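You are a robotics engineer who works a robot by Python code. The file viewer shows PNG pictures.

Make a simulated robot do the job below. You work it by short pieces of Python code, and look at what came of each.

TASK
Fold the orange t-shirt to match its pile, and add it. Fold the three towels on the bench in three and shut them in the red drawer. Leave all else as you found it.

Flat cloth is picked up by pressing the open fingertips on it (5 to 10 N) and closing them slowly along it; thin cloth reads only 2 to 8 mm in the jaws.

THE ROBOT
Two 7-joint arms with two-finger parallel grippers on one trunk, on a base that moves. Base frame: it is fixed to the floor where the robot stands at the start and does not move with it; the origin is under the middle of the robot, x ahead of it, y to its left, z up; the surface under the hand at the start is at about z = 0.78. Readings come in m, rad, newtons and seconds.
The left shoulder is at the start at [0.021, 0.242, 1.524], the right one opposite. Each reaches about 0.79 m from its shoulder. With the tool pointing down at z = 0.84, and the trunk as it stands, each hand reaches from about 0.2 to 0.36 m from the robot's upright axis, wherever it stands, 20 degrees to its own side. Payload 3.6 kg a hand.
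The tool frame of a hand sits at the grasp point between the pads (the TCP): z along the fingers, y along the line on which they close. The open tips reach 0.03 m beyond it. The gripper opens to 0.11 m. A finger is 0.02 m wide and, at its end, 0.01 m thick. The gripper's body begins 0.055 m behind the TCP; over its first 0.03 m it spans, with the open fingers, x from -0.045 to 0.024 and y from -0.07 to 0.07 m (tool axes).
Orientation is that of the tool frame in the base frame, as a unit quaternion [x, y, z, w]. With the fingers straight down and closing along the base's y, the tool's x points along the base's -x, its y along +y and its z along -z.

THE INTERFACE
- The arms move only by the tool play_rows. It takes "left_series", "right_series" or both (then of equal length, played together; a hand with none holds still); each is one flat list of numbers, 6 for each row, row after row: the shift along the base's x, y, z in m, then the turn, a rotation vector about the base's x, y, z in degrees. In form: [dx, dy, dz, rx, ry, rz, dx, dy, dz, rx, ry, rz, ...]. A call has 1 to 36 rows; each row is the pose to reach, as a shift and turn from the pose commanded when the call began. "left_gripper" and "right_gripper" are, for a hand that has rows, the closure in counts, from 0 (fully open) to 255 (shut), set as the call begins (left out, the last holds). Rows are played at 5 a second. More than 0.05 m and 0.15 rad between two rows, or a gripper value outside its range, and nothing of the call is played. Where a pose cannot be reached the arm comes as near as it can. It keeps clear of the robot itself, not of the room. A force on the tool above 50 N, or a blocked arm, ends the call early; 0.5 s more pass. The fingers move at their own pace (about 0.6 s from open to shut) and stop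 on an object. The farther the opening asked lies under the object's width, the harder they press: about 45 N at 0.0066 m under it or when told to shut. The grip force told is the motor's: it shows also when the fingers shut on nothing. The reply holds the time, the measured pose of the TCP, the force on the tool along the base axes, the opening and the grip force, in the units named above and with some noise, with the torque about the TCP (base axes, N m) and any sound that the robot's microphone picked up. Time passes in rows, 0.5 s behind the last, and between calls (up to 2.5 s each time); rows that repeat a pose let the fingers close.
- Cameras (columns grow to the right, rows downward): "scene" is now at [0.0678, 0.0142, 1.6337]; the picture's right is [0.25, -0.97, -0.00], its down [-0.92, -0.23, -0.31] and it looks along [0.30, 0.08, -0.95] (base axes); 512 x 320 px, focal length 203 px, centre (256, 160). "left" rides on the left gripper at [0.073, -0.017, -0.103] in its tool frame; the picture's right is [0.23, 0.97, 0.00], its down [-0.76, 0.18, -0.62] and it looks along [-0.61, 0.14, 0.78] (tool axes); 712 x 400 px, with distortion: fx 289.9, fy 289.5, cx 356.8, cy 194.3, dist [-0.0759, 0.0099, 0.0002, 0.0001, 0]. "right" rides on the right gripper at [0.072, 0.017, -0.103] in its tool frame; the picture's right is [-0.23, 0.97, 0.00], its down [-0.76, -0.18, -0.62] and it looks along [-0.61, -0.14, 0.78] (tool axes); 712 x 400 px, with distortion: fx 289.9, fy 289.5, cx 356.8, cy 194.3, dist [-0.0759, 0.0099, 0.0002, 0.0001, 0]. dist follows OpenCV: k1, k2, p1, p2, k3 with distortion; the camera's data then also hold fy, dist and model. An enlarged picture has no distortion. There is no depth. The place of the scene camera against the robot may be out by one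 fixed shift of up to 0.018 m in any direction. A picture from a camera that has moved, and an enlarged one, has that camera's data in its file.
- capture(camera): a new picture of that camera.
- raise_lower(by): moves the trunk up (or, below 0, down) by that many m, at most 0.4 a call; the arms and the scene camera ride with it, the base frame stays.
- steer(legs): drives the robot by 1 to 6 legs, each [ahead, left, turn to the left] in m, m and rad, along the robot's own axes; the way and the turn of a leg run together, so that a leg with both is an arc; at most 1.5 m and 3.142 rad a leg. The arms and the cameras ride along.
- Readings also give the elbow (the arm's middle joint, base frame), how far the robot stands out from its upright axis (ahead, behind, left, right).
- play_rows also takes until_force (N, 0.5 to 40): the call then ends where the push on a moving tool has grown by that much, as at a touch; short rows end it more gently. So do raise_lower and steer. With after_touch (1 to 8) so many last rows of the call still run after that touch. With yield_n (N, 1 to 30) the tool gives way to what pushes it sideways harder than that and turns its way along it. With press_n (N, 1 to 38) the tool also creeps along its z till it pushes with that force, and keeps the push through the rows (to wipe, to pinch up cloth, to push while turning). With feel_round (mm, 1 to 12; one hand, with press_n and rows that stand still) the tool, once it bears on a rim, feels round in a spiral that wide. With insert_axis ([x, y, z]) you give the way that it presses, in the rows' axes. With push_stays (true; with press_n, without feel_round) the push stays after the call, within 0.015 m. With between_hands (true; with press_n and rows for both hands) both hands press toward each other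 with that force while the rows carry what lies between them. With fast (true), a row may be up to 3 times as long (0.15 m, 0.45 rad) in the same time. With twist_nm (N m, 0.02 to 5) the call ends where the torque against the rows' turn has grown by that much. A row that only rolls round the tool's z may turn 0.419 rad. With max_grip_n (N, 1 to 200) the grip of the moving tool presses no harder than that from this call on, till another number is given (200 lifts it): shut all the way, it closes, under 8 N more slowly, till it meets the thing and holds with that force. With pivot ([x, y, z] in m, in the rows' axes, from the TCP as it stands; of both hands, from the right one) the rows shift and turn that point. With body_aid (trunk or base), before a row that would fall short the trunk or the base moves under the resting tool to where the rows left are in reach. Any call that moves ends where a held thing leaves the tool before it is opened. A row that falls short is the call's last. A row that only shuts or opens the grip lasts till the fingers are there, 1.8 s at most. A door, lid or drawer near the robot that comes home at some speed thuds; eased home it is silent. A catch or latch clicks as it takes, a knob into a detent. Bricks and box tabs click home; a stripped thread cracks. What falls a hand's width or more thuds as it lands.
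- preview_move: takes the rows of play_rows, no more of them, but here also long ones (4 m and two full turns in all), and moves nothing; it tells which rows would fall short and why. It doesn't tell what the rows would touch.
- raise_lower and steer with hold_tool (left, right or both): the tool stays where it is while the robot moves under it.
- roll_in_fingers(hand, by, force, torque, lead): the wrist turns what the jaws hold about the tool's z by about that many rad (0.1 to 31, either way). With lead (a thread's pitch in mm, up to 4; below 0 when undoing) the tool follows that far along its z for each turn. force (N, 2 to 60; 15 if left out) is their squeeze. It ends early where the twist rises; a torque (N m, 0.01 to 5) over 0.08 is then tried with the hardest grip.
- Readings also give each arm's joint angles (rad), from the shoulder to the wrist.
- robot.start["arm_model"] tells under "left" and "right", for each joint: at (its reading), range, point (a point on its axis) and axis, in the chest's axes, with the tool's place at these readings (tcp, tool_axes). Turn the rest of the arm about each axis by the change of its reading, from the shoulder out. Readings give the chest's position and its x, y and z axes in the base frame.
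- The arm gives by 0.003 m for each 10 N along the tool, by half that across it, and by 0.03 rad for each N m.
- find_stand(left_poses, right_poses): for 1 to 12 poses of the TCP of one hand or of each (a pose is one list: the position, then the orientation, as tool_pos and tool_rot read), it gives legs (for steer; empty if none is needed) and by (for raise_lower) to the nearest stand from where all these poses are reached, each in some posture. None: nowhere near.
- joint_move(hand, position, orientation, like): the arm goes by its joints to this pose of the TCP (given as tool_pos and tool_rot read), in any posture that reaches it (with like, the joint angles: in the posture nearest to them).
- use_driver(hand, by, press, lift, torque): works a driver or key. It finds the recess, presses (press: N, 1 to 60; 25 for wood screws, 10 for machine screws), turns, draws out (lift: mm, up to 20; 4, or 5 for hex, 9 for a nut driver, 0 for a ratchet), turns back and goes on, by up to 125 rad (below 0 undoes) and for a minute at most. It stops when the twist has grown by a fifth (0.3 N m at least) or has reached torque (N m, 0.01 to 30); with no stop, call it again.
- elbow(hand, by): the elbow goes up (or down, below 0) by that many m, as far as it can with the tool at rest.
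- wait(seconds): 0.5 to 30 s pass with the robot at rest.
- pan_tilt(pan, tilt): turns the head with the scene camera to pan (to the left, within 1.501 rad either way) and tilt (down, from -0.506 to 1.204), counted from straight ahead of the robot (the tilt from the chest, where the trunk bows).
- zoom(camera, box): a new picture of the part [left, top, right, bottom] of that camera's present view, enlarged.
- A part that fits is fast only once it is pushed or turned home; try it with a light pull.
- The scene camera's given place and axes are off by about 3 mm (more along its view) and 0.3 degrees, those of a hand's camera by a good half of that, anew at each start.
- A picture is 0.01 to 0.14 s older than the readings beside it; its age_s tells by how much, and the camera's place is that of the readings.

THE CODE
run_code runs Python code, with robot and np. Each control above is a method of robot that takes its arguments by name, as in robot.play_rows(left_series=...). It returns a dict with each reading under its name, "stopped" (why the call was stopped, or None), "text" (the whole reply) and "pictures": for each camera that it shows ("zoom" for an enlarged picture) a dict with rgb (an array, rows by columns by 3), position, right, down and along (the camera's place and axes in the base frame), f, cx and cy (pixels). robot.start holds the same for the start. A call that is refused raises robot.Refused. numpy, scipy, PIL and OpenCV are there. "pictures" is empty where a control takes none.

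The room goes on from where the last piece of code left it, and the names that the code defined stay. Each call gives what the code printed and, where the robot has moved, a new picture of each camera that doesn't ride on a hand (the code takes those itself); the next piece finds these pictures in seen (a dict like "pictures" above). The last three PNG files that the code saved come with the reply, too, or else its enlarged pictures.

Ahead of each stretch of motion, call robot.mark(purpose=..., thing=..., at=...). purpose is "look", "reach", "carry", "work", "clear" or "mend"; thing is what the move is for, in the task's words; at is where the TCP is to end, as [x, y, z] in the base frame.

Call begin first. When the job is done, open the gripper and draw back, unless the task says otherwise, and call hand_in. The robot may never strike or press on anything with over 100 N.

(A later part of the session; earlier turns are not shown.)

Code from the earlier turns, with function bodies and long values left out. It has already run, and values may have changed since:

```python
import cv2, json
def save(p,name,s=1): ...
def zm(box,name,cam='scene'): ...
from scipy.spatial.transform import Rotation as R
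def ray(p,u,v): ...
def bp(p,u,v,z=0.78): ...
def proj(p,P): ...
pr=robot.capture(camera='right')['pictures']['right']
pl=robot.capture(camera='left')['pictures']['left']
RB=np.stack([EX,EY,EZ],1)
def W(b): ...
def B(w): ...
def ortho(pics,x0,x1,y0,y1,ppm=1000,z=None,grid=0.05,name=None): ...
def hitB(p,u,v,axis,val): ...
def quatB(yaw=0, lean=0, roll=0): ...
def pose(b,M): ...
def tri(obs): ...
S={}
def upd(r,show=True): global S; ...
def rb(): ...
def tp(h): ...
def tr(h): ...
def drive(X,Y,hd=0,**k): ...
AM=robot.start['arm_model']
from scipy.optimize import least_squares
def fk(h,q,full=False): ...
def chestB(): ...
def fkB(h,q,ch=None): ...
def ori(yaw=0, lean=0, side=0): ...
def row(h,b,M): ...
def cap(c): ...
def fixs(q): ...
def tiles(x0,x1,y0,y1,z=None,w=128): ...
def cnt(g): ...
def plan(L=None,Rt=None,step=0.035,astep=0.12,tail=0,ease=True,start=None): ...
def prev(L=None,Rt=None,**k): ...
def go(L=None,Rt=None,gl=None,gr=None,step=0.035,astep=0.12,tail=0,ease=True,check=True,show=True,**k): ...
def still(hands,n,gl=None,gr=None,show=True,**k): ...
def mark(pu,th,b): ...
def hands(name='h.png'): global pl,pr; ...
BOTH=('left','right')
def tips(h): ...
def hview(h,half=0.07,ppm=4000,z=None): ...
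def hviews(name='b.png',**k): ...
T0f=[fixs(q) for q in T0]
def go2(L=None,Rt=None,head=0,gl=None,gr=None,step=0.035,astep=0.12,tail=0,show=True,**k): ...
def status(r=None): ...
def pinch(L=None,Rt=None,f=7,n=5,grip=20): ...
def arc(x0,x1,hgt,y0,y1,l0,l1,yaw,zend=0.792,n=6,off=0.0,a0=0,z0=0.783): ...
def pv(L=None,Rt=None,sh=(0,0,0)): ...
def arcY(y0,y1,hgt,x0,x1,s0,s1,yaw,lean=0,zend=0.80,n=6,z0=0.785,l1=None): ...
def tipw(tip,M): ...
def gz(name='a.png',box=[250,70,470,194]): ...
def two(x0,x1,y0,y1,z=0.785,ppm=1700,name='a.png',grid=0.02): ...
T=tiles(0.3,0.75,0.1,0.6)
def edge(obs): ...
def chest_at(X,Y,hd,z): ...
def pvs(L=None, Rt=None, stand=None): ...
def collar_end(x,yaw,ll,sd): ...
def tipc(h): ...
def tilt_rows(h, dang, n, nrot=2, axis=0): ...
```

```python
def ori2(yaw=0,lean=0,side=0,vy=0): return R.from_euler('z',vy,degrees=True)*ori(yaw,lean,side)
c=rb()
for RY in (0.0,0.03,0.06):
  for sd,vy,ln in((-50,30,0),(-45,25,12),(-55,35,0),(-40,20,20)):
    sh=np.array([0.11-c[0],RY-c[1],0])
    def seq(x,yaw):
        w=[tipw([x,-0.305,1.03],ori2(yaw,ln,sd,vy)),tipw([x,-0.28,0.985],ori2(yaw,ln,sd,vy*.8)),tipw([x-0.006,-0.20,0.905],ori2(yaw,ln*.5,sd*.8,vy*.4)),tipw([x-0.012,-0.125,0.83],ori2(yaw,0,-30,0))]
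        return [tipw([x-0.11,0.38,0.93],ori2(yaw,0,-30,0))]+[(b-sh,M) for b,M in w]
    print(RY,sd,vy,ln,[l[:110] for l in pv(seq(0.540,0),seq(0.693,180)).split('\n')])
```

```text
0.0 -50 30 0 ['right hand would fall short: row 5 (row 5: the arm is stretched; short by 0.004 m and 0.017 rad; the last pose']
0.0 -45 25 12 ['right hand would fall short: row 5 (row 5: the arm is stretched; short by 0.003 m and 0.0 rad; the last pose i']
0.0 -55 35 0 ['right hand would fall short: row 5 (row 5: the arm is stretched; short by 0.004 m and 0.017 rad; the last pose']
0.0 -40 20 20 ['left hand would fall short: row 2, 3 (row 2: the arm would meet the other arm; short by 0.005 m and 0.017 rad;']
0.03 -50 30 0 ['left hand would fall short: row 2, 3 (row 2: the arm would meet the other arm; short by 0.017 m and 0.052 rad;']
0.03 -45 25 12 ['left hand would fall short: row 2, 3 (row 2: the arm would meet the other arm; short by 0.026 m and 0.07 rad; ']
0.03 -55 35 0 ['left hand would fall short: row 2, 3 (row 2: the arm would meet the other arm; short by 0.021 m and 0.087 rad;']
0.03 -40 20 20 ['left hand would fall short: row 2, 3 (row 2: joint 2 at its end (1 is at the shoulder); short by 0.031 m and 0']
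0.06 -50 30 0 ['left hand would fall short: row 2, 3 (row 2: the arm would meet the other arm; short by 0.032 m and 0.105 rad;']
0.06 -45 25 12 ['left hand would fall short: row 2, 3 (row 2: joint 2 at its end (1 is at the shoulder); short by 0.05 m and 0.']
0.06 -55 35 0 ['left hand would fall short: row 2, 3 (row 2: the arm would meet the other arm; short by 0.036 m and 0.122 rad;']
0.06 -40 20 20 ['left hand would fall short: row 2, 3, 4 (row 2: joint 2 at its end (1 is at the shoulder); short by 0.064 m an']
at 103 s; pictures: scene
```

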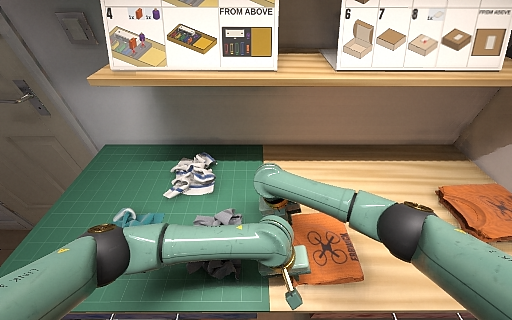

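```python
mark('carry','folded orange t-shirt',[0.53,-0.125,0.84])
def lift(x0,x1,yaw):
    return [tipw([x0,0.465,0.83],ori2(yaw,0,-22,0)),tipw([x0+0.01,0.39,0.93],ori2(yaw,0,-33,8)),tipw([x0+0.045,0.31,1.005],ori2(yaw,0,-44,20)),tipw([x1,0.266,1.035],ori2(yaw,0,-50,30))]
L=lift(0.415,0.510,0);Rr=lift(0.568,0.663,180)
if prev(L,Rr,step=0.025):
    go(L,Rr,step=0.025,tail=2)
    hands()
    z=robot.zoom(camera='scene',box=[280,100,512,280])['pictures']['zoom'];save(z,'a.png',2)
```

```text
preview 16 rows: every row is in reach
t=107.2 robot [ 0.082  0.569 -0.002] chest [0.119 0.571 1.248] bow 5.7 out [0.62, 0.32, 0.31, 0.46]
  L [0.4995 0.2876 1.0497] z [ 0.38 -0.66 -0.65] y [-0.32  0.57 -0.76] F [ 1.5 -0.6 -0.1] gap 0.0093 g 33.5 elb [0.39 0.69 1.1 ] q [ 1.1  -0.32 -1.26  1.39  0.9  -1.32  2.42]
  R [0.6515 0.2859 1.0506] z [ 0.38 -0.66 -0.65] y [ 0.32 -0.56  0.76] F [ 0.3 -1.   0. ] gap 0.0087 g 31.8 elb [0.41 0.18 1.22] q [ 1.57  0.59 -1.65  1.63  1.61 -2.38 -1.78]
at 108 s; pictures: scene, h.png, a.png
```

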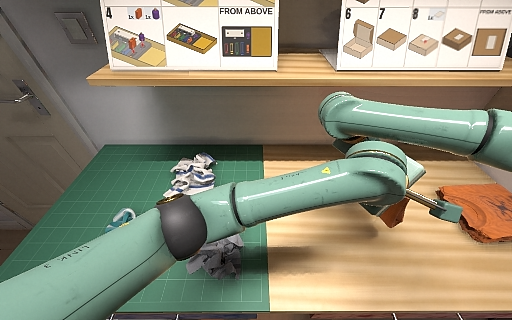

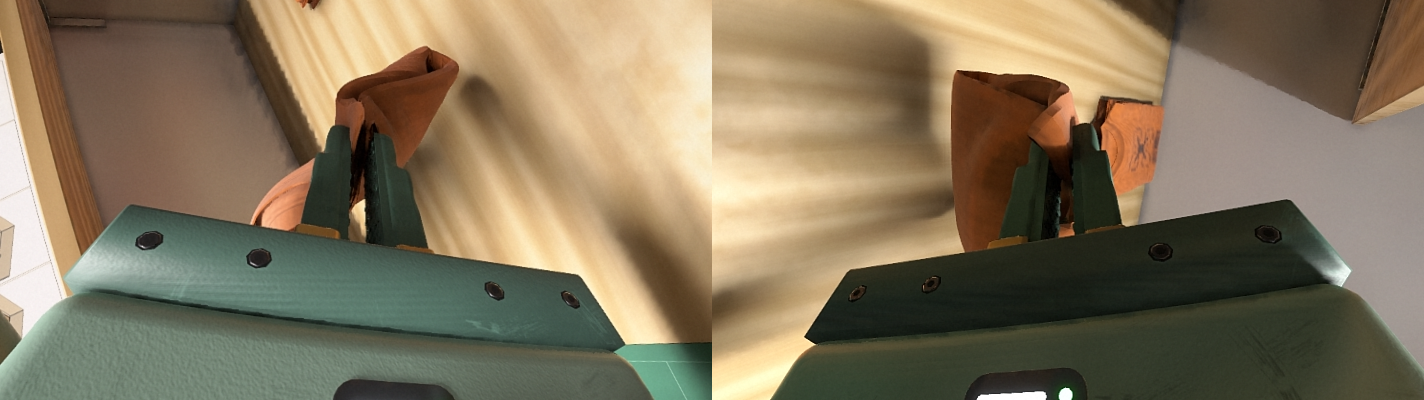

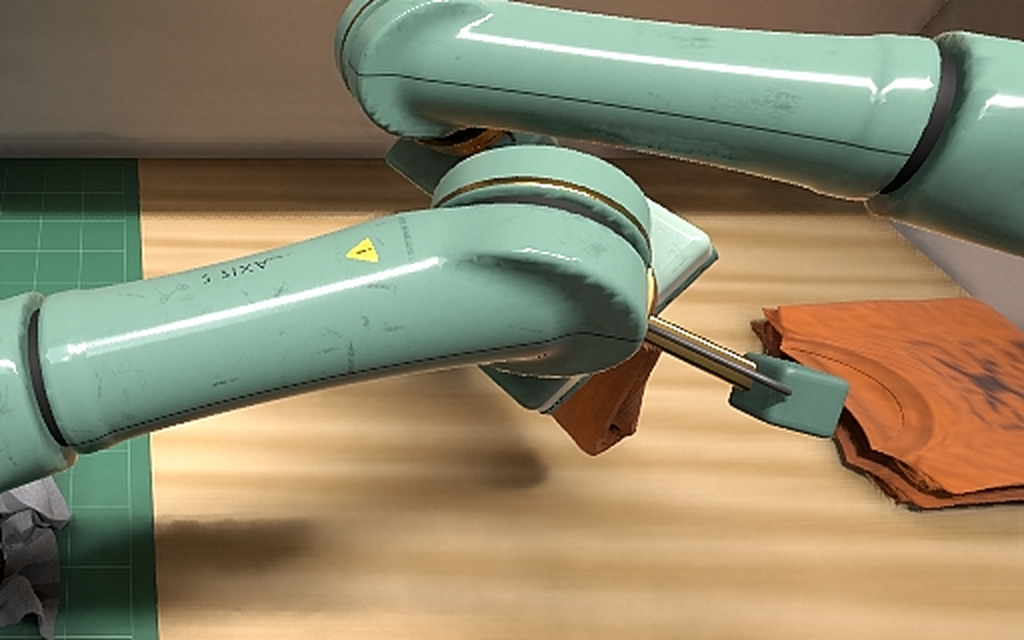

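```python
zf=fixs(z)
print('near bottom',tri([(pl,(458,66)),(zf,(592/2,455/2))]),tri([(pl,(429,47)),(zf,(634/2,432/2))]))
for zz_ in (0.84,0.86): print(hitB(pr,243,71,2,zz_),hitB(pr,242,230,2,zz_))
def ik(h,b,M,q0,ch=None,fix=None):
    Mb=RB.T@M.as_matrix();lo,hi=np.array(AM[h]['range']).T
    def f(q):
        P,Mm,pts=fkB(h,q,ch)
        e=np.r_[(P-b)*10,cv2.Rodrigues(Mm@Mb.T)[0].ravel(),(q-q0)*1e-3]
        if fix is not None: e=np.r_[e,fix(q,pts)]
        return e
    r=least_squares(f,np.clip(q0,lo+1e-3,hi-1e-3),bounds=(lo,hi))
    P,Mm,pts=fkB(h,r.x,ch);return r.x,np.linalg.norm(P-b),pts
for X in (0.082,0.04,0.0):
  ch=chest_at(X,0.569,0,1.248);q=np.array(S['right_joint angles'])
  for q3 in (-1.65,-2.0,-2.3,-2.5):
    q,e,pts=ik('right',tp('right')+[0.03,0,0],tr('right'),q,ch,lambda q,p:[q[2]-q3])
    print(X,np.round(q,2),round(e,4),'elbow',np.round(pts[3],3),'ext',round(0.569-pts[3][1]+0.07,3))
```

```text
near bottom (array([0.49608222, 0.2235725 , 0.9016325 ]), [array([ 2.5, -3.3]), array([-1.3, -2. ])]) (array([0.49121126, 0.21326152, 0.94024211]), [array([ 1.6, -2.4]), array([-0.9, -1.3])])
[0.70708339 0.23120943 0.84      ] [0.53408427 0.23001406 0.84      ]
[0.70525955 0.24144546 0.86      ] [0.54412595 0.24033208 0.86      ]
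0.082 [ 1.57  0.53 -1.65  1.48  1.53 -2.27 -1.92] 0.0 elbow [0.422 0.194 1.215] ext 0.445
0.082 [ 1.79  0.48 -2.    1.48  1.63 -2.01 -1.92] 0.0 elbow [0.428 0.207 1.27 ] ext 0.432
0.082 [ 1.97  0.37 -2.3   1.48  1.71 -1.76 -1.95] 0.0 elbow [0.431 0.233 1.317] ext 0.406
0.082 [ 2.07  0.27 -2.5   1.48  1.78 -1.56 -1.98] 0.0 elbow [0.43  0.261 1.345] ext 0.378
0.04 [ 1.57  0.43 -1.65  1.24  1.42 -2.09 -2.13] 0.0 elbow [0.392 0.224 1.216] ext 0.415
0.04 [ 1.77  0.38 -2.    1.24  1.57 -1.88 -2.11] 0.0 elbow [0.397 0.235 1.263] ext 0.404
0.04 [ 1.91  0.29 -2.3   1.24  1.71 -1.66 -2.12] 0.0 elbow [0.399 0.259 1.302] ext 0.38
0.04 [ 2.    0.2  -2.5   1.24  1.81 -1.5  -2.15] 0.0 elbow [0.398 0.282 1.324] ext 0.357
0.0 [ 1.57  0.3  -1.65  0.93  1.32 -1.91 -2.34] 0.0 elbow [0.363 0.264 1.215] ext 0.375
0.0 [ 1.72  0.26 -2.    0.93  1.54 -1.74 -2.31] 0.0 elbow [0.367 0.273 1.25 ] ext 0.366
0.0 [ 1.83  0.19 -2.3   0.93  1.72 -1.57 -2.32] 0.0 elbow [0.368 0.29  1.278] ext 0.349
0.0 [ 1.9   0.12 -2.5   0.93  1.86 -1.45 -2.35] 0.0 elbow [0.367 0.307 1.294] ext 0.332
at 108 s; pictures: none, as the robot has not moved
```

```python
L=[tipw([0.562,0.258,1.03],ori2(0,0,-50,28))];Rr=[tipw([0.715,0.258,1.03],ori2(180,0,-50,28))]
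# the far hand would then be 0.05 m nearer the shelf, so the base backs off instead while the hands stay
drive(0.035,0.569,0,hold_tool='both')
upd(robot.elbow(hand='right',by=0.11))
hands()
```

```text
NOTE: cut short: leg 1
t=109.6 robot [ 0.066  0.571 -0.005] chest [0.103 0.571 1.247] bow 5.7 out [0.63, 0.31, 0.31, 0.45]
  L [0.4992 0.2862 1.0496] z [ 0.38 -0.66 -0.65] y [-0.32  0.57 -0.76] F [ 1.1  0.2 -0.1] gap 0.0093 g 33.6 elb [0.37 0.69 1.11] q [ 1.14 -0.32 -1.26  1.33  0.93 -1.26  2.38]
  R [0.6514 0.2855 1.0496] z [ 0.38 -0.66 -0.65] y [ 0.32 -0.56  0.76] F [ 0.4 -0.9  0.1] gap 0.0087 g 31.9 elb [0.4  0.19 1.21] q [ 1.56  0.56 -1.63  1.55  1.56 -2.33 -1.87]
t=110.9 robot [ 0.066  0.571 -0.005] chest [0.103 0.571 1.246] bow 5.7 out [0.63, 0.31, 0.31, 0.42]
  L [0.499  0.2866 1.0496] z [ 0.38 -0.66 -0.65] y [-0.32  0.57 -0.76] F [ 1.1 -0.4  0.1] gap 0.0093 g 33.5 elb [0.37 0.69 1.11] q [ 1.14 -0.32 -1.26  1.33  0.93 -1.27  2.38]
  R [0.6511 0.2859 1.05  ] z [ 0.38 -0.66 -0.65] y [ 0.32 -0.56  0.76] F [ 0.4 -0.9  0. ] gap 0.0087 g 32.3 elb [0.41 0.23 1.32] q [ 1.98  0.4  -2.29  1.55  1.71 -1.8  -1.9 ]
at 111 s; pictures: scene, h.png
```

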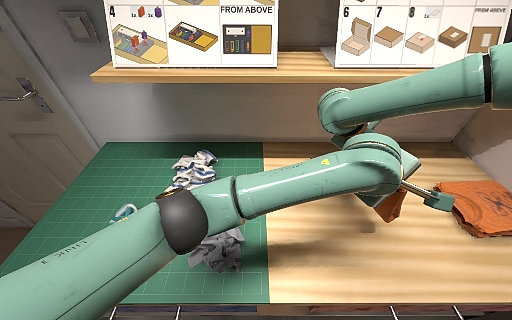

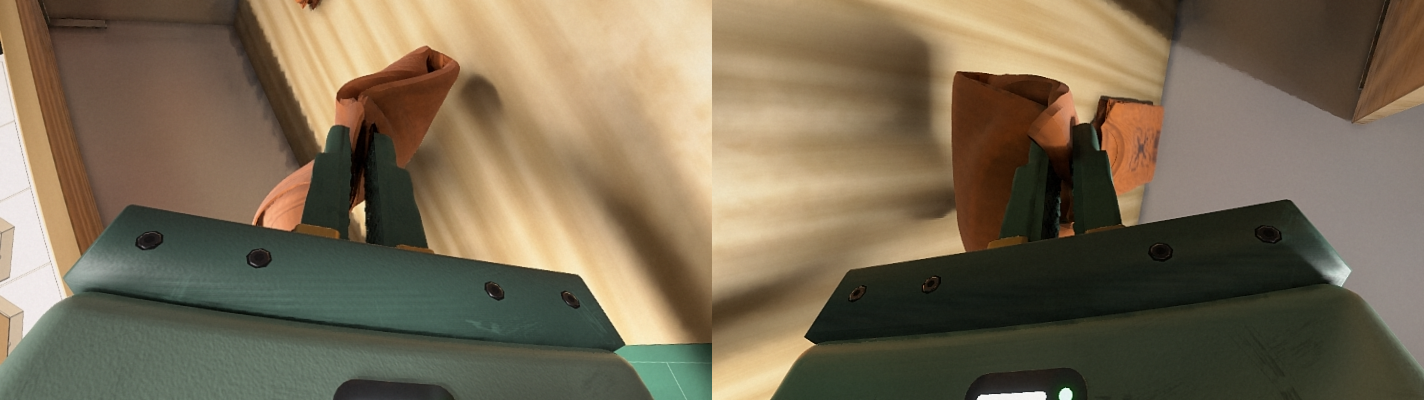

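```python
q0=np.array(S['right_joint angles'])
for dx in(0.03,0.06,0.09):
  for dy in(0,-0.02,-0.04):
    for sd,vy in((-50,30),(-58,25)):
        a=tipw([0.511+dx,0.266+dy,1.03],ori2(0,0,sd,vy));b=tipw([0.663+dx,0.266+dy,1.03],ori2(180,0,sd,vy))
        t=pv([a],[b])
        ex=[]
        for q3 in(-2.29,-2.52):
            q,e,pts=ik('right',b[0],b[1],q0,None,lambda q,p:[q[2]-q3]);ex.append(round(0.571-pts[3][1]+0.08,3))
        # robot Y that puts the tips at -0.277, and the gap left to the wall
        RY=0.571-(0.266+dy+0.277)
        print(dx,dy,sd,'RX %.3f RY %.3f'%(0.066+0.01-dx,RY),'wall gap',np.round(RY+0.368-np.array(ex),3),t[:100])
```

```text
0.03 0 -50 RX 0.046 RY 0.028 wall gap [-0.012  0.018] every row is in reach
0.03 0 -58 RX 0.046 RY 0.028 wall gap [0.012 0.041] every row is in reach
0.03 -0.02 -50 RX 0.046 RY 0.048 wall gap [-0.007  0.023] every row is in reach
0.03 -0.02 -58 RX 0.046 RY 0.048 wall gap [0.017 0.046] every row is in reach
0.03 -0.04 -50 RX 0.046 RY 0.068 wall gap [-0.001  0.027] left hand would fall short: row 1 (row 1: joint 2 at its end (1 is at the shoulder); short by 0.009 
0.03 -0.04 -58 RX 0.046 RY 0.068 wall gap [0.022 0.05 ] every row is in reach
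0.06 0 -50 RX 0.016 RY 0.028 wall gap [0.008 0.034] every row is in reach
0.06 0 -58 RX 0.016 RY 0.028 wall gap [0.032 0.056] every row is in reach
0.06 -0.02 -50 RX 0.016 RY 0.048 wall gap [0.013 0.039] every row is in reach
0.06 -0.02 -58 RX 0.016 RY 0.048 wall gap [0.037 0.061] every row is in reach
0.06 -0.04 -50 RX 0.016 RY 0.068 wall gap [0.019 0.044] left hand would fall short: row 1 (row 1: joint 2 at its end (1 is at the shoulder); short by 0.021 
0.06 -0.04 -58 RX 0.016 RY 0.068 wall gap [0.042 0.067] every row is in reach
0.09 0 -50 RX -0.014 RY 0.028 wall gap [0.032 0.052] every row is in reach
0.09 0 -58 RX -0.014 RY 0.028 wall gap [0.058 0.076] every row is in reach
0.09 -0.02 -50 RX -0.014 RY 0.048 wall gap [0.037 0.058] left hand would fall short: row 1 (row 1: joint 2 at its end (1 is at the shoulder); short by 0.013 
0.09 -0.02 -58 RX -0.014 RY 0.048 wall gap [0.063 0.081] every row is in reach
0.09 -0.04 -50 RX -0.014 RY 0.068 wall gap [0.044 0.064] left hand would fall short: row 1 (row 1: joint 2 at its end (1 is at the shoulder); short by 0.037 
0.09 -0.04 -58 RX -0.014 RY 0.068 wall gap [0.069 0.087] left hand would fall short: row 1 (row 1: joint 2 at its end (1 is at the shoulder); short by 0.015
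at 113 s; pictures: scene
```

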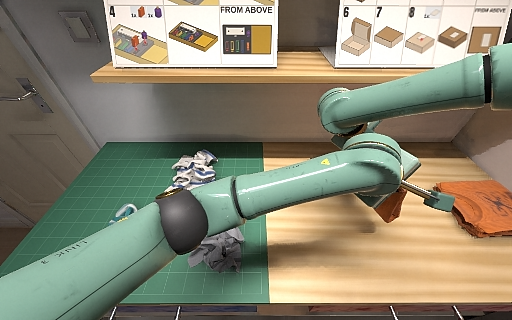

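```python
drive(0.034,0.15,0)
c=rb();print(tipc('left'),tipc('right'))
yt=c[1]-0.33
go([tipw([0.521,yt,1.03],ori2(0,0,-58,22))],[tipw([0.674,yt,1.03],ori2(180,0,-58,22))],step=0.02,tail=2)
hands()
z=robot.zoom(camera='scene',box=[280,100,512,280])['pictures']['zoom'];save(z,'a.png',2)
```

```text
t=116.2 robot [0.039 0.148 0.005] chest [0.073 0.149 1.246] bow 5.7 out [0.63, 0.31, 0.31, 0.42]
  L [ 0.4707 -0.134   1.0494] z [ 0.38 -0.65 -0.65] y [-0.32  0.57 -0.76] F [ 1.  -0.4 -0.7] gap 0.0093 g 34.1 elb [0.34 0.27 1.11] q [ 1.14 -0.32 -1.26  1.33  0.93 -1.27  2.38]
  R [ 0.6229 -0.1339  1.0495] z [ 0.38 -0.66 -0.65] y [ 0.32 -0.56  0.76] F [ 0.3 -0.8 -0.4] gap 0.0087 g 32.5 elb [ 0.38 -0.19  1.32] q [ 1.98  0.41 -2.29  1.55  1.71 -1.8  -1.9 ]
[ 0.48219868 -0.15363753  1.02982888] [ 0.63436323 -0.15365472  1.03002977]
t=117.7 robot [0.039 0.149 0.005] chest [0.073 0.149 1.247] bow 5.7 out [0.69, 0.31, 0.31, 0.4]
  L [ 0.5115 -0.1571  1.046 ] z [ 0.32 -0.78 -0.53] y [-0.2   0.49 -0.85] F [0.7 0.2 0. ] gap 0.009 g 33.5 elb [0.34 0.26 1.12] q [ 1.16 -0.35 -1.24  1.08  1.01 -0.86  1.94]
  R [ 0.6638 -0.1576  1.0461] z [ 0.32 -0.78 -0.53] y [ 0.2  -0.49  0.85] F [ 1.3 -0.9  0.3] gap 0.0087 g 31.9 elb [ 0.39 -0.17  1.27] q [ 1.8   0.34 -2.16  1.22  1.65 -1.98 -1.9 ]
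at 118 s; pictures: scene, h.png, a.png
```

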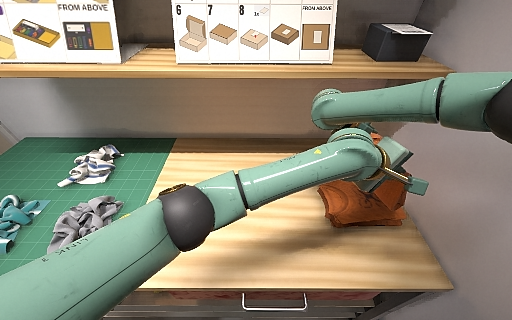

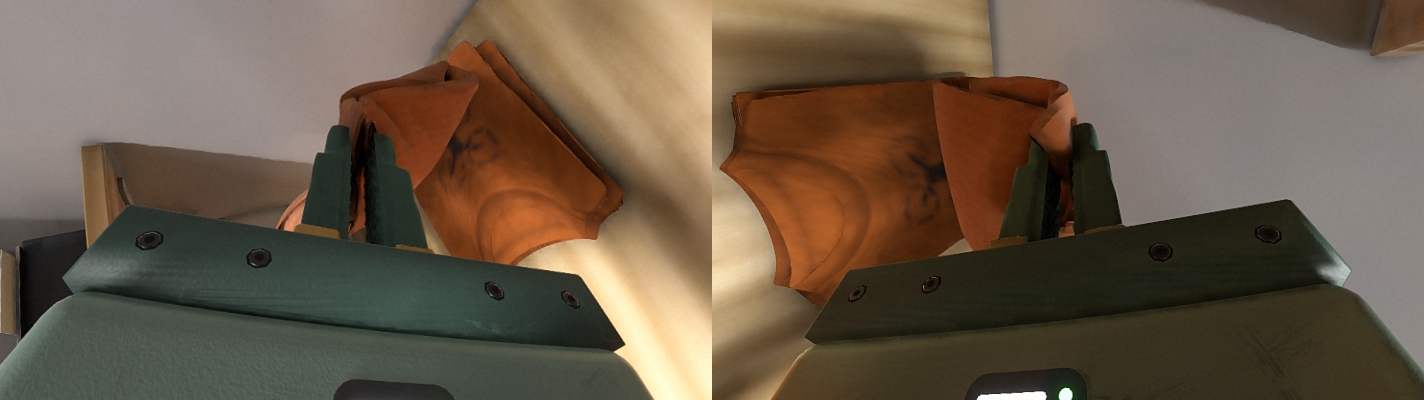

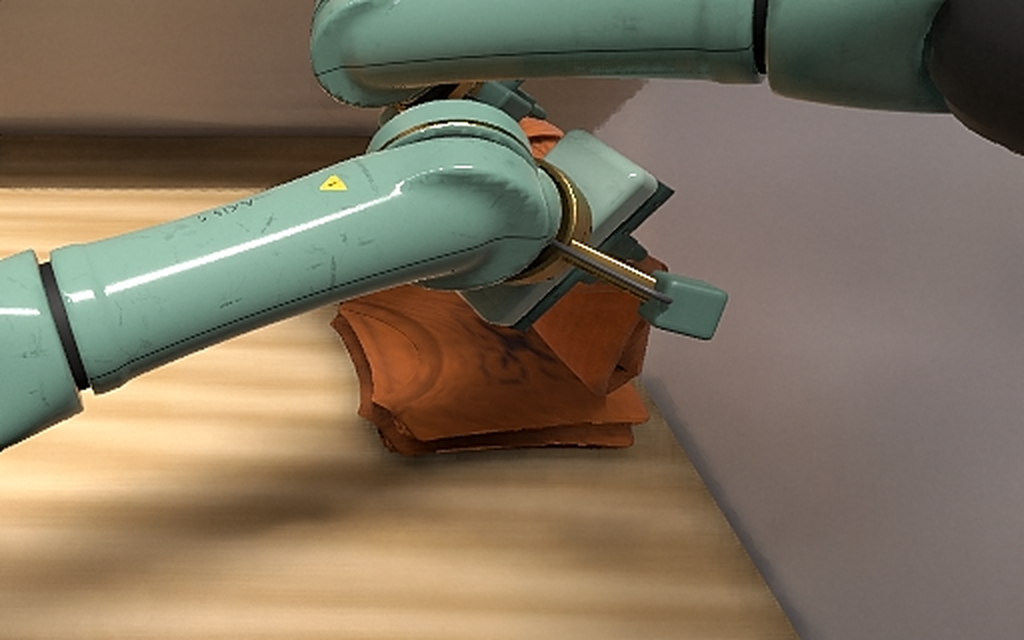

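```python
zf=fixs(z)
print('near bottom',tri([(pl,(478,82)),(zf,(606/2,394/2))]),tri([(pl,(449,64)),(zf,(642/2,372/2))]))
for zz_ in (0.84,0.86,0.88): print(zz_,'near',np.round(hitB(pl,478,82,2,zz_),3),np.round(hitB(zf,303,197,2,zz_),3),'far',np.round(hitB(pr,222,82,2,zz_),3),np.round(hitB(pr,236,200,2,zz_),3))
print('pile corners',hitB(pl,466,41,2,0.812),hitB(zf,324,210,2,0.812),hitB(pr,24,95,2,0.812),hitB(pr,255,76,2,0.812))
print('wall',hitB(pr,280,30,2,0.78),hitB(pl,460,20,2,0.78),hitB(zf,370,262,2,0.78))
save(robot.zoom(camera='left',box=[300,10,560,156])['pictures']['zoom'],'a.png')
save(robot.zoom(camera='right',box=[150,40,410,186])['pictures']['zoom'],'b.png')
```

```text
near bottom (array([ 0.49702689, -0.21754725,  0.91505789]), [array([ 2.2, -9.5]), array([-4.3, -3. ])]) (array([ 0.4923219 , -0.22605738,  0.94843615]), [array([-0. , -9.6]), array([-4.6, -2.1])])
0.84 near [ 0.535 -0.252  0.84 ] [ 0.541 -0.28   0.84 ] far [ 0.712 -0.228  0.84 ] [ 0.59  -0.224  0.84 ]
0.86 near [ 0.527 -0.242  0.86 ] [ 0.528 -0.265  0.86 ] far [ 0.712 -0.216  0.86 ] [ 0.598 -0.212  0.86 ]
0.88 near [ 0.518 -0.232  0.88 ] [ 0.515 -0.249  0.88 ] far [ 0.711 -0.203  0.88 ] [ 0.606 -0.2    0.88 ]
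pile corners [ 0.53147323 -0.31339312  0.812     ] [ 0.53185123 -0.32685939  0.812     ] [ 0.70780622 -0.08713069  0.812     ] [ 0.72031945 -0.28961584  0.812     ]
wall [ 0.78391093 -0.36361496  0.78      ] [ 0.5339939  -0.36180204  0.78      ] [ 0.45172596 -0.37852057  0.78      ]
at 118 s; pictures: a.png, b.png
```

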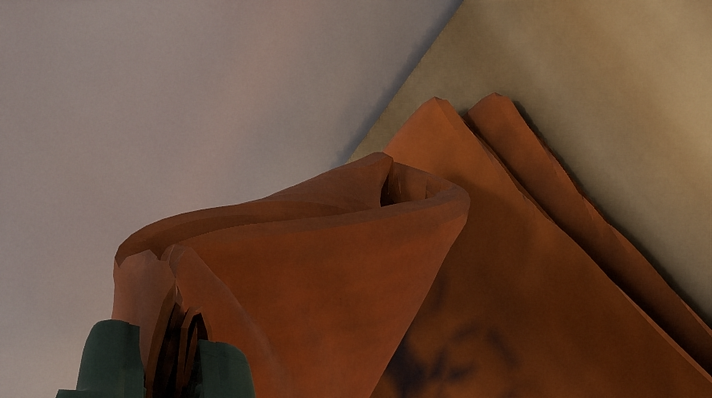

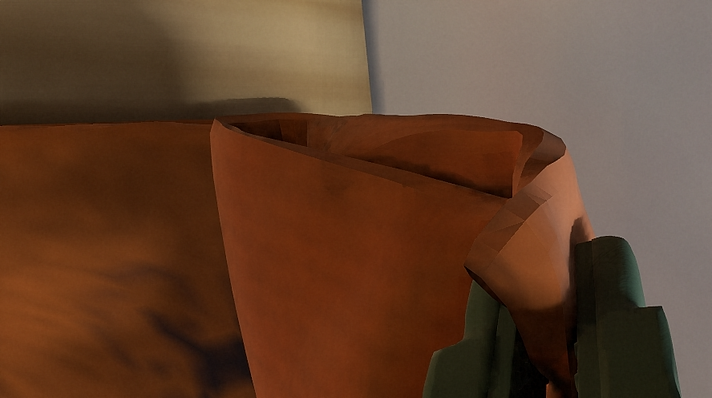

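```python
drive(0.041,0.089,0)
upd(robot.raise_lower(by=-0.04))
print(tipc('left'),tipc('right'))
def laydown(x,yaw,ln,sd):
    return [tipw([x+0.001,-0.222,0.965],ori2(yaw,ln*.2,-55,20)),tipw([x+0.003,-0.185,0.93],ori2(yaw,ln*.5,-50,14)),tipw([x+0.005,-0.148,0.88],ori2(yaw,ln*.8,(-50+sd)/2,6)),tipw([x+0.006,-0.128,0.828],ori2(yaw,ln,sd,0))]
for ln,sd in((15,-40),(25,-40),(30,-35),(35,-30)):
    print(ln,sd);prev(laydown(0.522,0,ln,sd),laydown(0.675,180,ln,sd),step=0.02)
hands()
z=robot.zoom(camera='scene',box=[280,100,512,280])['pictures']['zoom'];save(z,'a.png',2)
```

```text
t=119.5 robot [ 0.037  0.089 -0.004] chest [0.075 0.088 1.247] bow 5.7 out [0.69, 0.31, 0.31, 0.4]
  L [ 0.5115 -0.2204  1.0459] z [ 0.32 -0.79 -0.53] y [-0.2   0.49 -0.85] F [ 0.8 -0.3 -0.3] gap 0.009 g 32.8 elb [0.35 0.2  1.12] q [ 1.16 -0.35 -1.24  1.08  1.01 -0.86  1.94]
  R [ 0.6642 -0.2221  1.0459] z [ 0.32 -0.79 -0.53] y [ 0.2  -0.49  0.85] F [ 1.3 -1.2  0. ] gap 0.0087 g 32.4 elb [ 0.4  -0.23  1.27] q [ 1.8   0.34 -2.16  1.22  1.65 -1.98 -1.9 ]
t=120.7 robot [ 0.037  0.089 -0.004] chest [0.086 0.09  1.207] bow 7.5 out [0.68, 0.31, 0.31, 0.41]
  L [ 0.5112 -0.2189  1.007 ] z [ 0.32 -0.79 -0.53] y [-0.2   0.49 -0.85] F [ 0.7 -0.5  0.1] gap 0.009 g 33.3 elb [0.33 0.18 1.04] q [ 1.01 -0.41 -1.02  1.13  0.87 -1.03  1.83]
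  R [ 0.6637 -0.2204  1.0065] z [ 0.32 -0.79 -0.53] y [ 0.2  -0.49  0.85] F [ 1.3 -0.9  0.4] gap 0.0087 g 31.6 elb [ 0.4  -0.24  1.23] q [ 1.84  0.36 -2.17  1.29  1.66 -2.01 -1.85]
[ 0.52067613 -0.24245648  0.99106058] [ 0.67321586 -0.24394008  0.99056058]
15 -40
preview 12 rows: every row is in reach
25 -40
preview 12 rows: every row is in reach
30 -35
preview 12 rows: every row is in reach
35 -30
preview 12 rows: every row is in reach
at 121 s; pictures: scene, h.png, a.png
```

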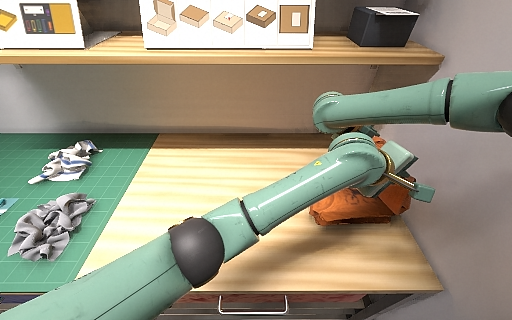

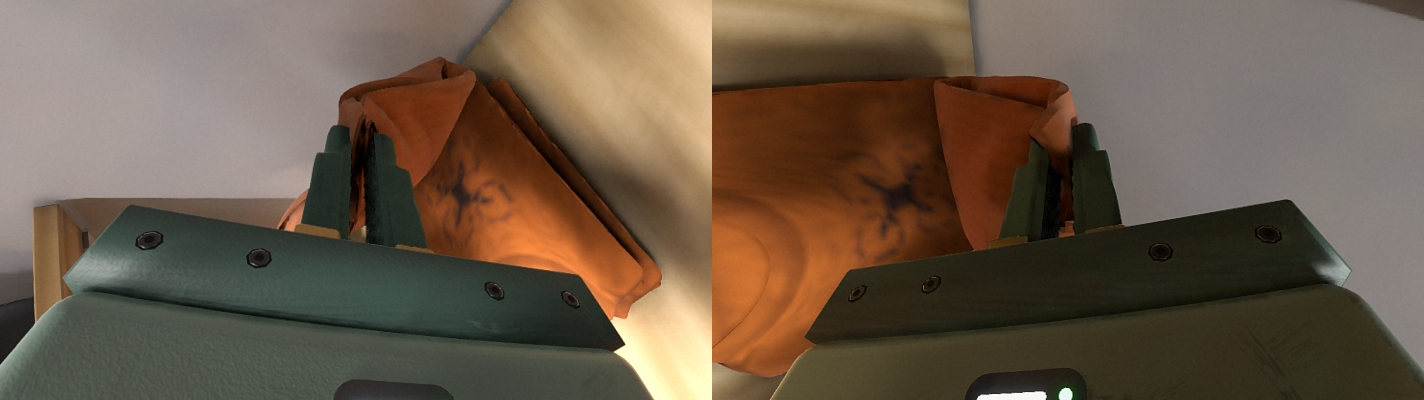

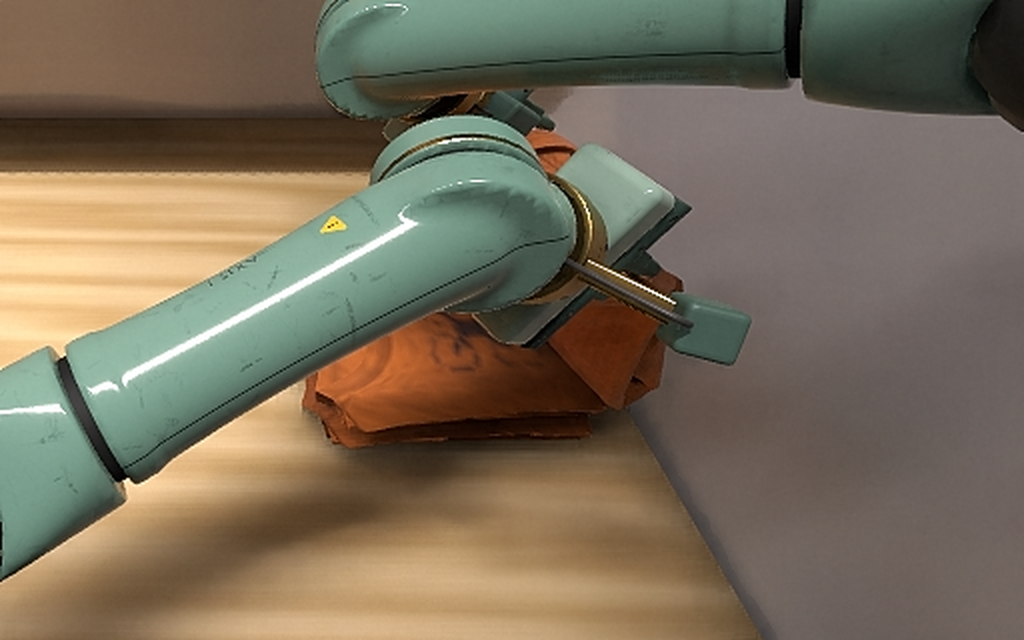

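```python
L=laydown(0.522,0,14,-45);Rr=laydown(0.675,180,14,-45)
go(L,Rr,step=0.018)
hands()
T=tiles(0.45,0.8,-0.37,0.0,w=100)
ortho(T,0.45,0.8,-0.40,0.05,ppm=1800,z=0.83,name='a.png');
```

```text
Traceback (most recent call last):
  File "code52", line 3, in <module>
    go(L,Rr,step=0.018)
    ~~^^^^^^^^^^^^^^^^^
  File "code12", line 44, in go
    if 'every row is in reach' not in t: raise RuntimeError(t)
                                         ^^^^^^^^^^^^^^^^^^^^^
RuntimeError: right hand would fall short: row 12, 13 (row 12: the arm is stretched; short by 0.007 m and 0.017 rad; the last pose is in reach with the trunk moved by -0.1 m; with body_aid the robot looks for a place from which the rows are in reach)
at 121 s; pictures: scene
```

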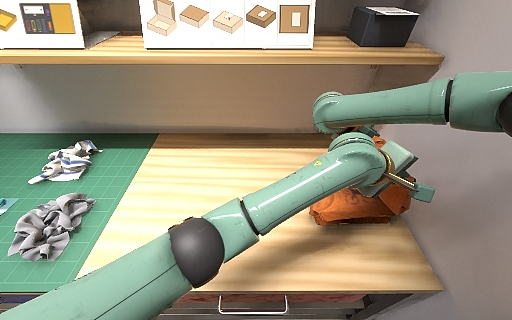

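```python
L=laydown(0.522,0,22,-42);Rr=laydown(0.675,180,22,-42)
go(L,Rr,step=0.018)
hands()
T=tiles(0.45,0.8,-0.37,0.0,w=100)
ortho(T,0.45,0.8,-0.40,0.05,ppm=1800,z=0.83,name='a.png');
```

```text
t=124.7 robot [ 0.037  0.089 -0.004] chest [0.084 0.09  1.207] bow 7.4 out [0.69, 0.31, 0.3, 0.3]
  L [ 0.5185 -0.1089  0.8523] z [ 0.28 -0.68 -0.68] y [ 0.26  0.73 -0.63] F [ 0.  -1.2  8.5] gap 0.0087 g 32.7 elb [0.34 0.28 1.  ] q [ 0.95 -0.08 -1.28  1.21  0.99 -0.88  1.25]
  R [ 0.6728 -0.1091  0.8535] z [ 0.28 -0.68 -0.68] y [-0.25 -0.73  0.63] F [ 1.5 -3.4 12. ] gap 0.0087 g 33.7 elb [ 0.4  -0.12  1.11] q [ 1.44 -0.03 -2.07  0.64  1.55 -1.72 -1.53]
at 125 s; pictures: scene, h.png, a.png
```

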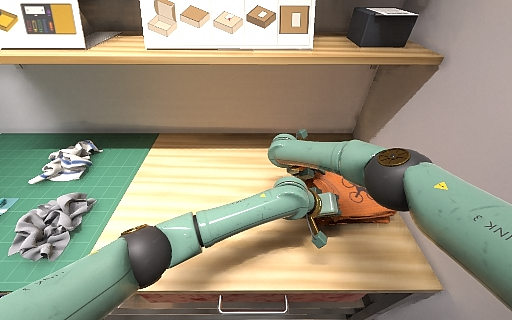

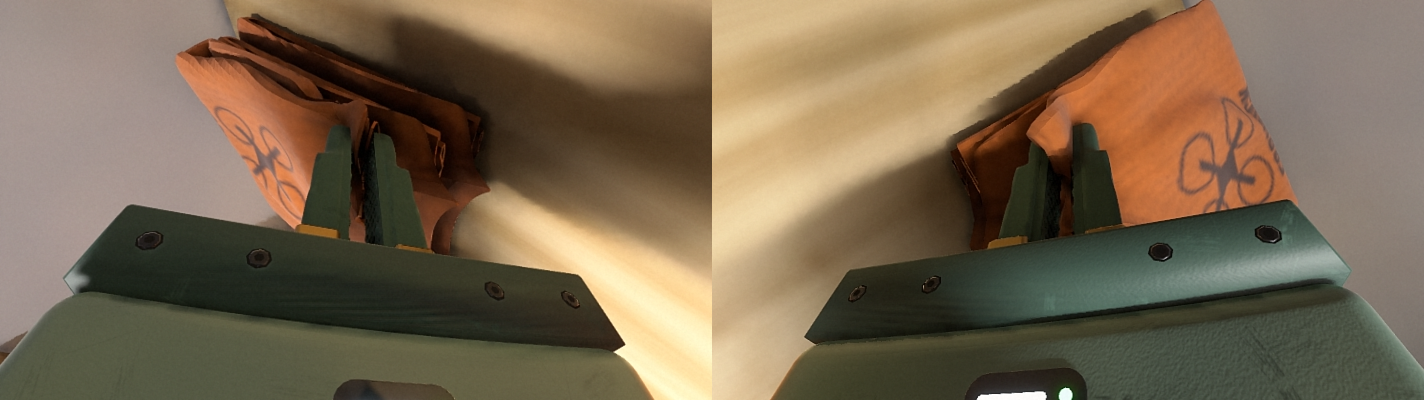

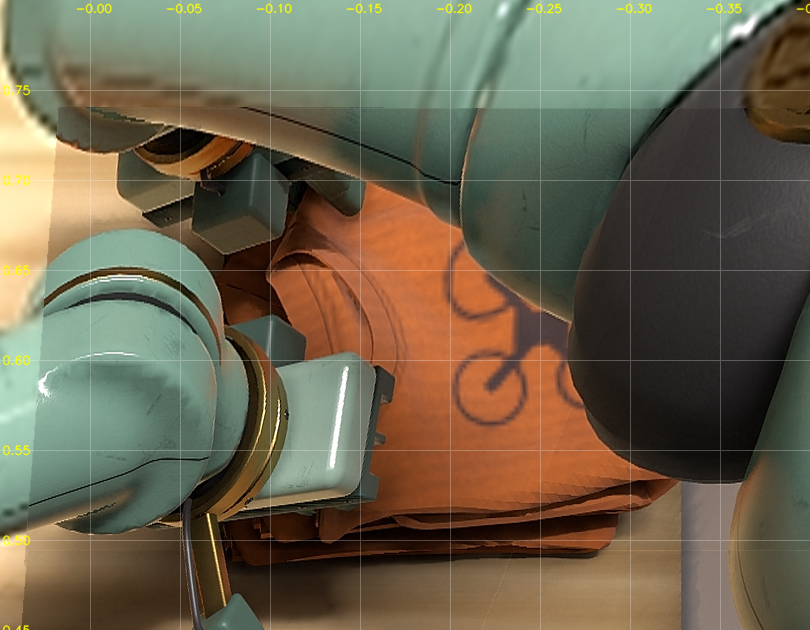

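```python
go([tipw([0.528,-0.118,0.838],ori2(0,22,-42))],[tipw([0.681,-0.118,0.839],ori2(180,22,-42))],show=False)
mark('clear','folded orange t-shirt',[0.45,0.12,0.92])
go2([tipw([0.512,-0.075,0.868],ori2(0,22,-42)),tipw([0.45,0.10,0.90],ori2(0,15,-15))],[tipw([0.665,-0.075,0.869],ori2(180,22,-42)),tipw([0.60,0.0,0.92],ori2(170,20,-25))],head=2,gl=0.024,gr=0.024,step=0.03)
hands()
T=tiles(0.45,0.8,-0.37,0.0,w=100)
ortho(T,0.45,0.8,-0.40,0.05,ppm=1800,z=0.835,name='a.png');
```

```text
t=134.1 robot [ 0.037  0.089 -0.004] chest [0.086 0.09  1.207] bow 7.5 out [0.6, 0.31, 0.41, 0.32]
  L [0.4436 0.1082 0.9266] z [ 0.25 -0.25 -0.93] y [ 0.06  0.97 -0.25] F [-0.2  0.3 -0.6] gap 0.0239 g 0.1 elb [0.36 0.44 1.05] q [ 1.13  0.44 -1.32  2.09  1.45 -1.85  2.06]
  R [0.5904 0.0132 0.944 ] z [ 0.31 -0.41 -0.86] y [-0.3  -0.9   0.33] F [ 0.8 -0.6 -0.2] gap 0.0245 g 0.1 elb [ 0.42 -0.16  1.2 ] q [ 1.71  0.11 -1.91  1.37  1.83 -1.92 -0.95]
at 134 s; pictures: scene, h.png, a.png
```

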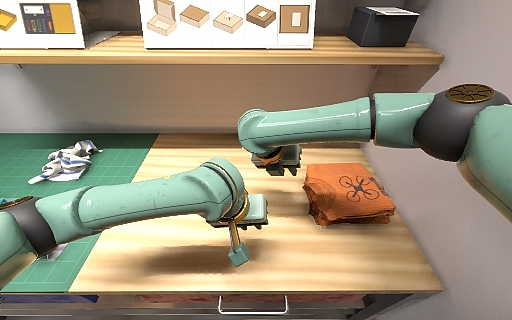

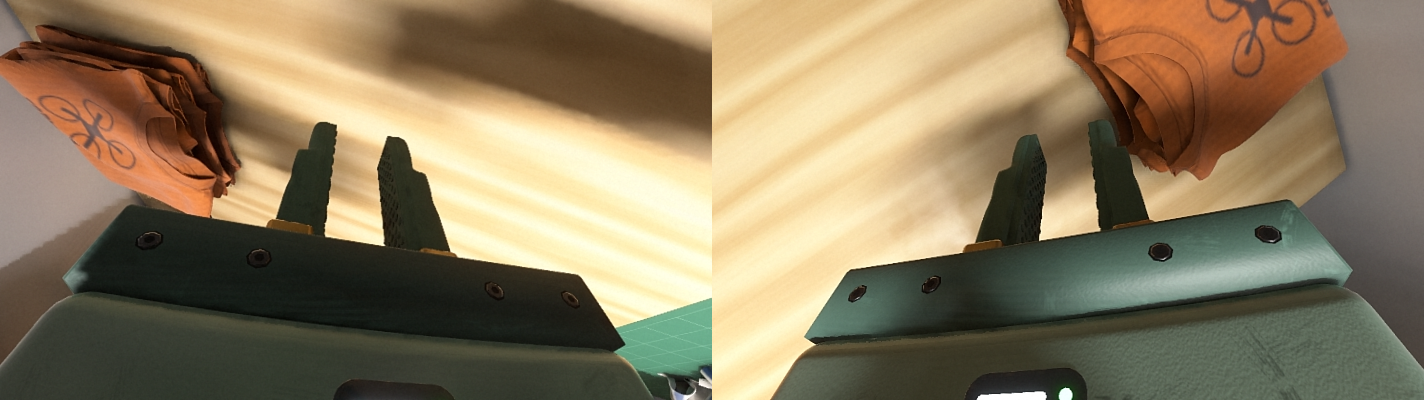

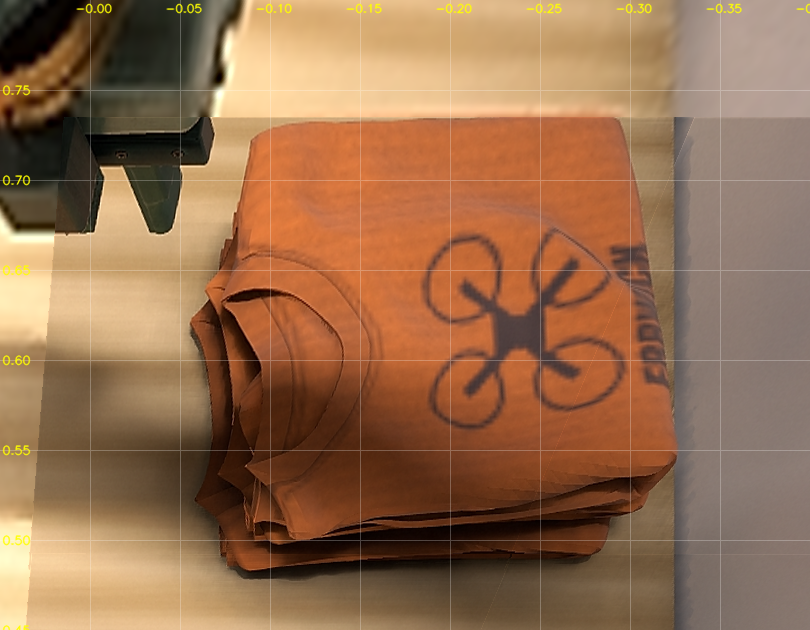

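```python
za=robot.zoom(camera='left',box=[0,20,290,230])['pictures']['zoom'];save(za,'a.png',1.6)
zb=robot.zoom(camera='right',box=[340,0,660,200])['pictures']['zoom'];save(zb,'b.png',1.6)
zc=fixs(robot.zoom(camera='scene',box=[290,155,410,230])['pictures']['zoom']);save(zc,'c.png',2)
sc=fixs(cap('scene'))
print(tri([(pl,(91,131)),(pr,(547,8)),(sc,(357.5,188.5))]))
```

```text
(array([ 0.60735089, -0.22678455,  0.84847172]), [array([ 0.7, -2. ]), array([ 2.2, -0.4]), array([-0.5, -0.7])])
at 134 s; pictures: a.png, b.png, c.png
```

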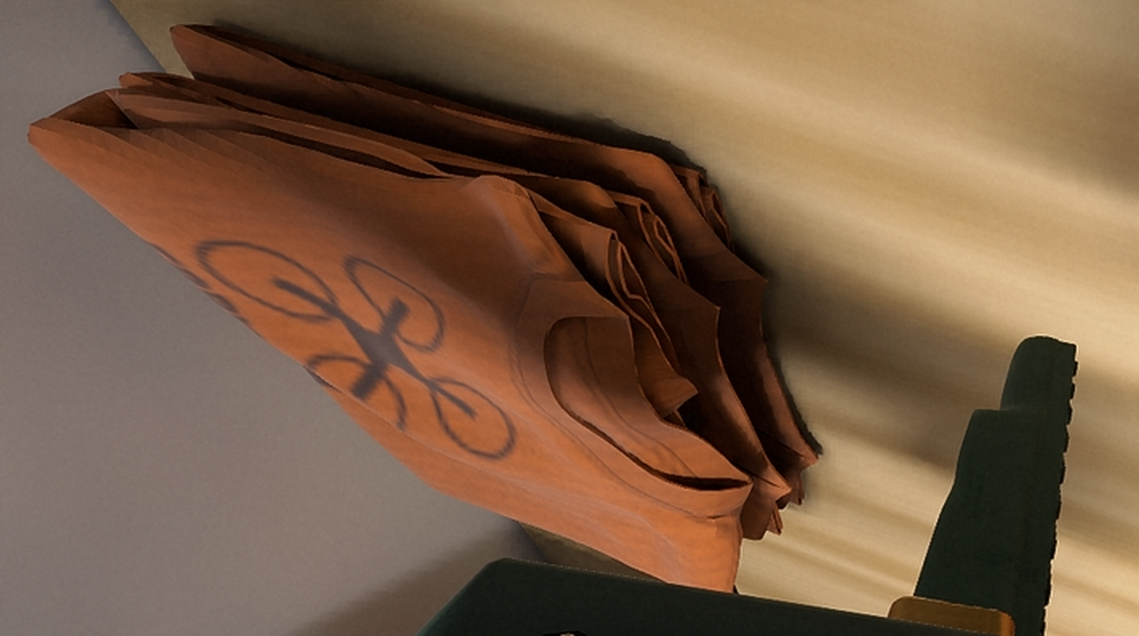

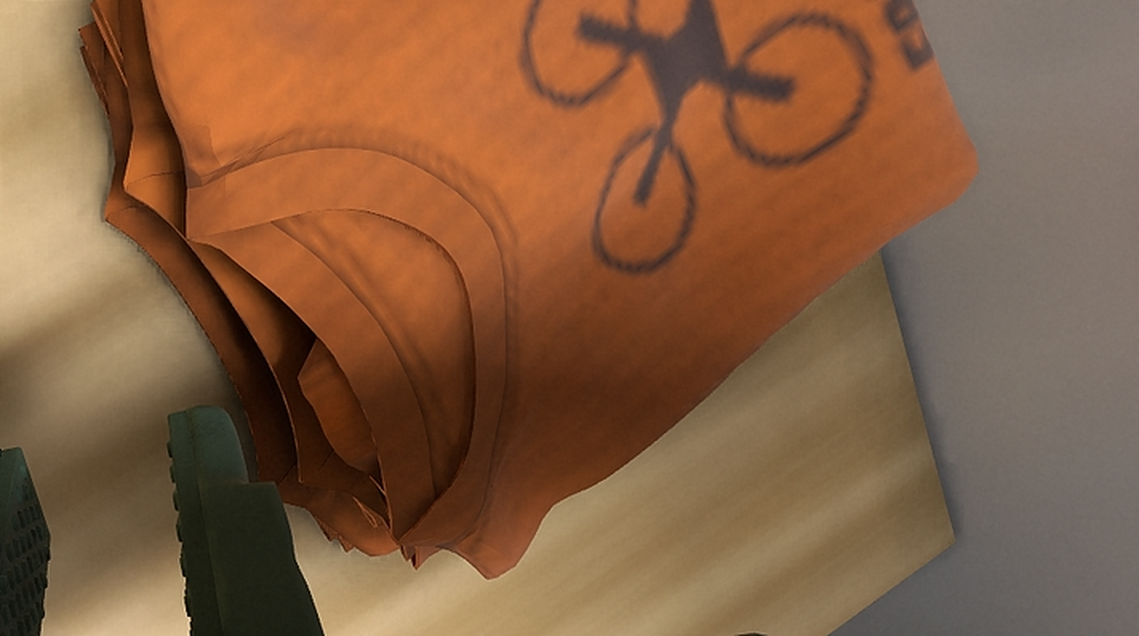

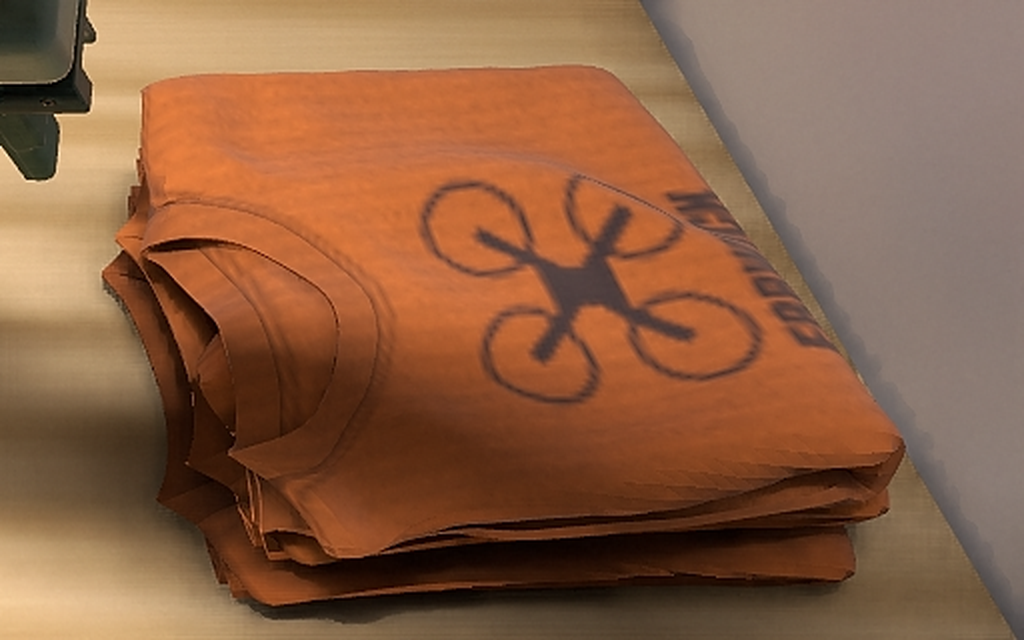

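```python
ortho(T0f,0.37,0.66,0.57,0.86,ppm=3000,z=0.785,grid=0.02,name='a.png')
ortho(T0f,0.37,0.66,0.84,1.13,ppm=3000,z=0.785,grid=0.02,name='b.png')
ortho(T0f,0.64,0.95,0.68,0.99,ppm=2800,z=0.785,grid=0.02,name='c.png');
```

```text
at 134 s; pictures: a.png, b.png, c.png
```

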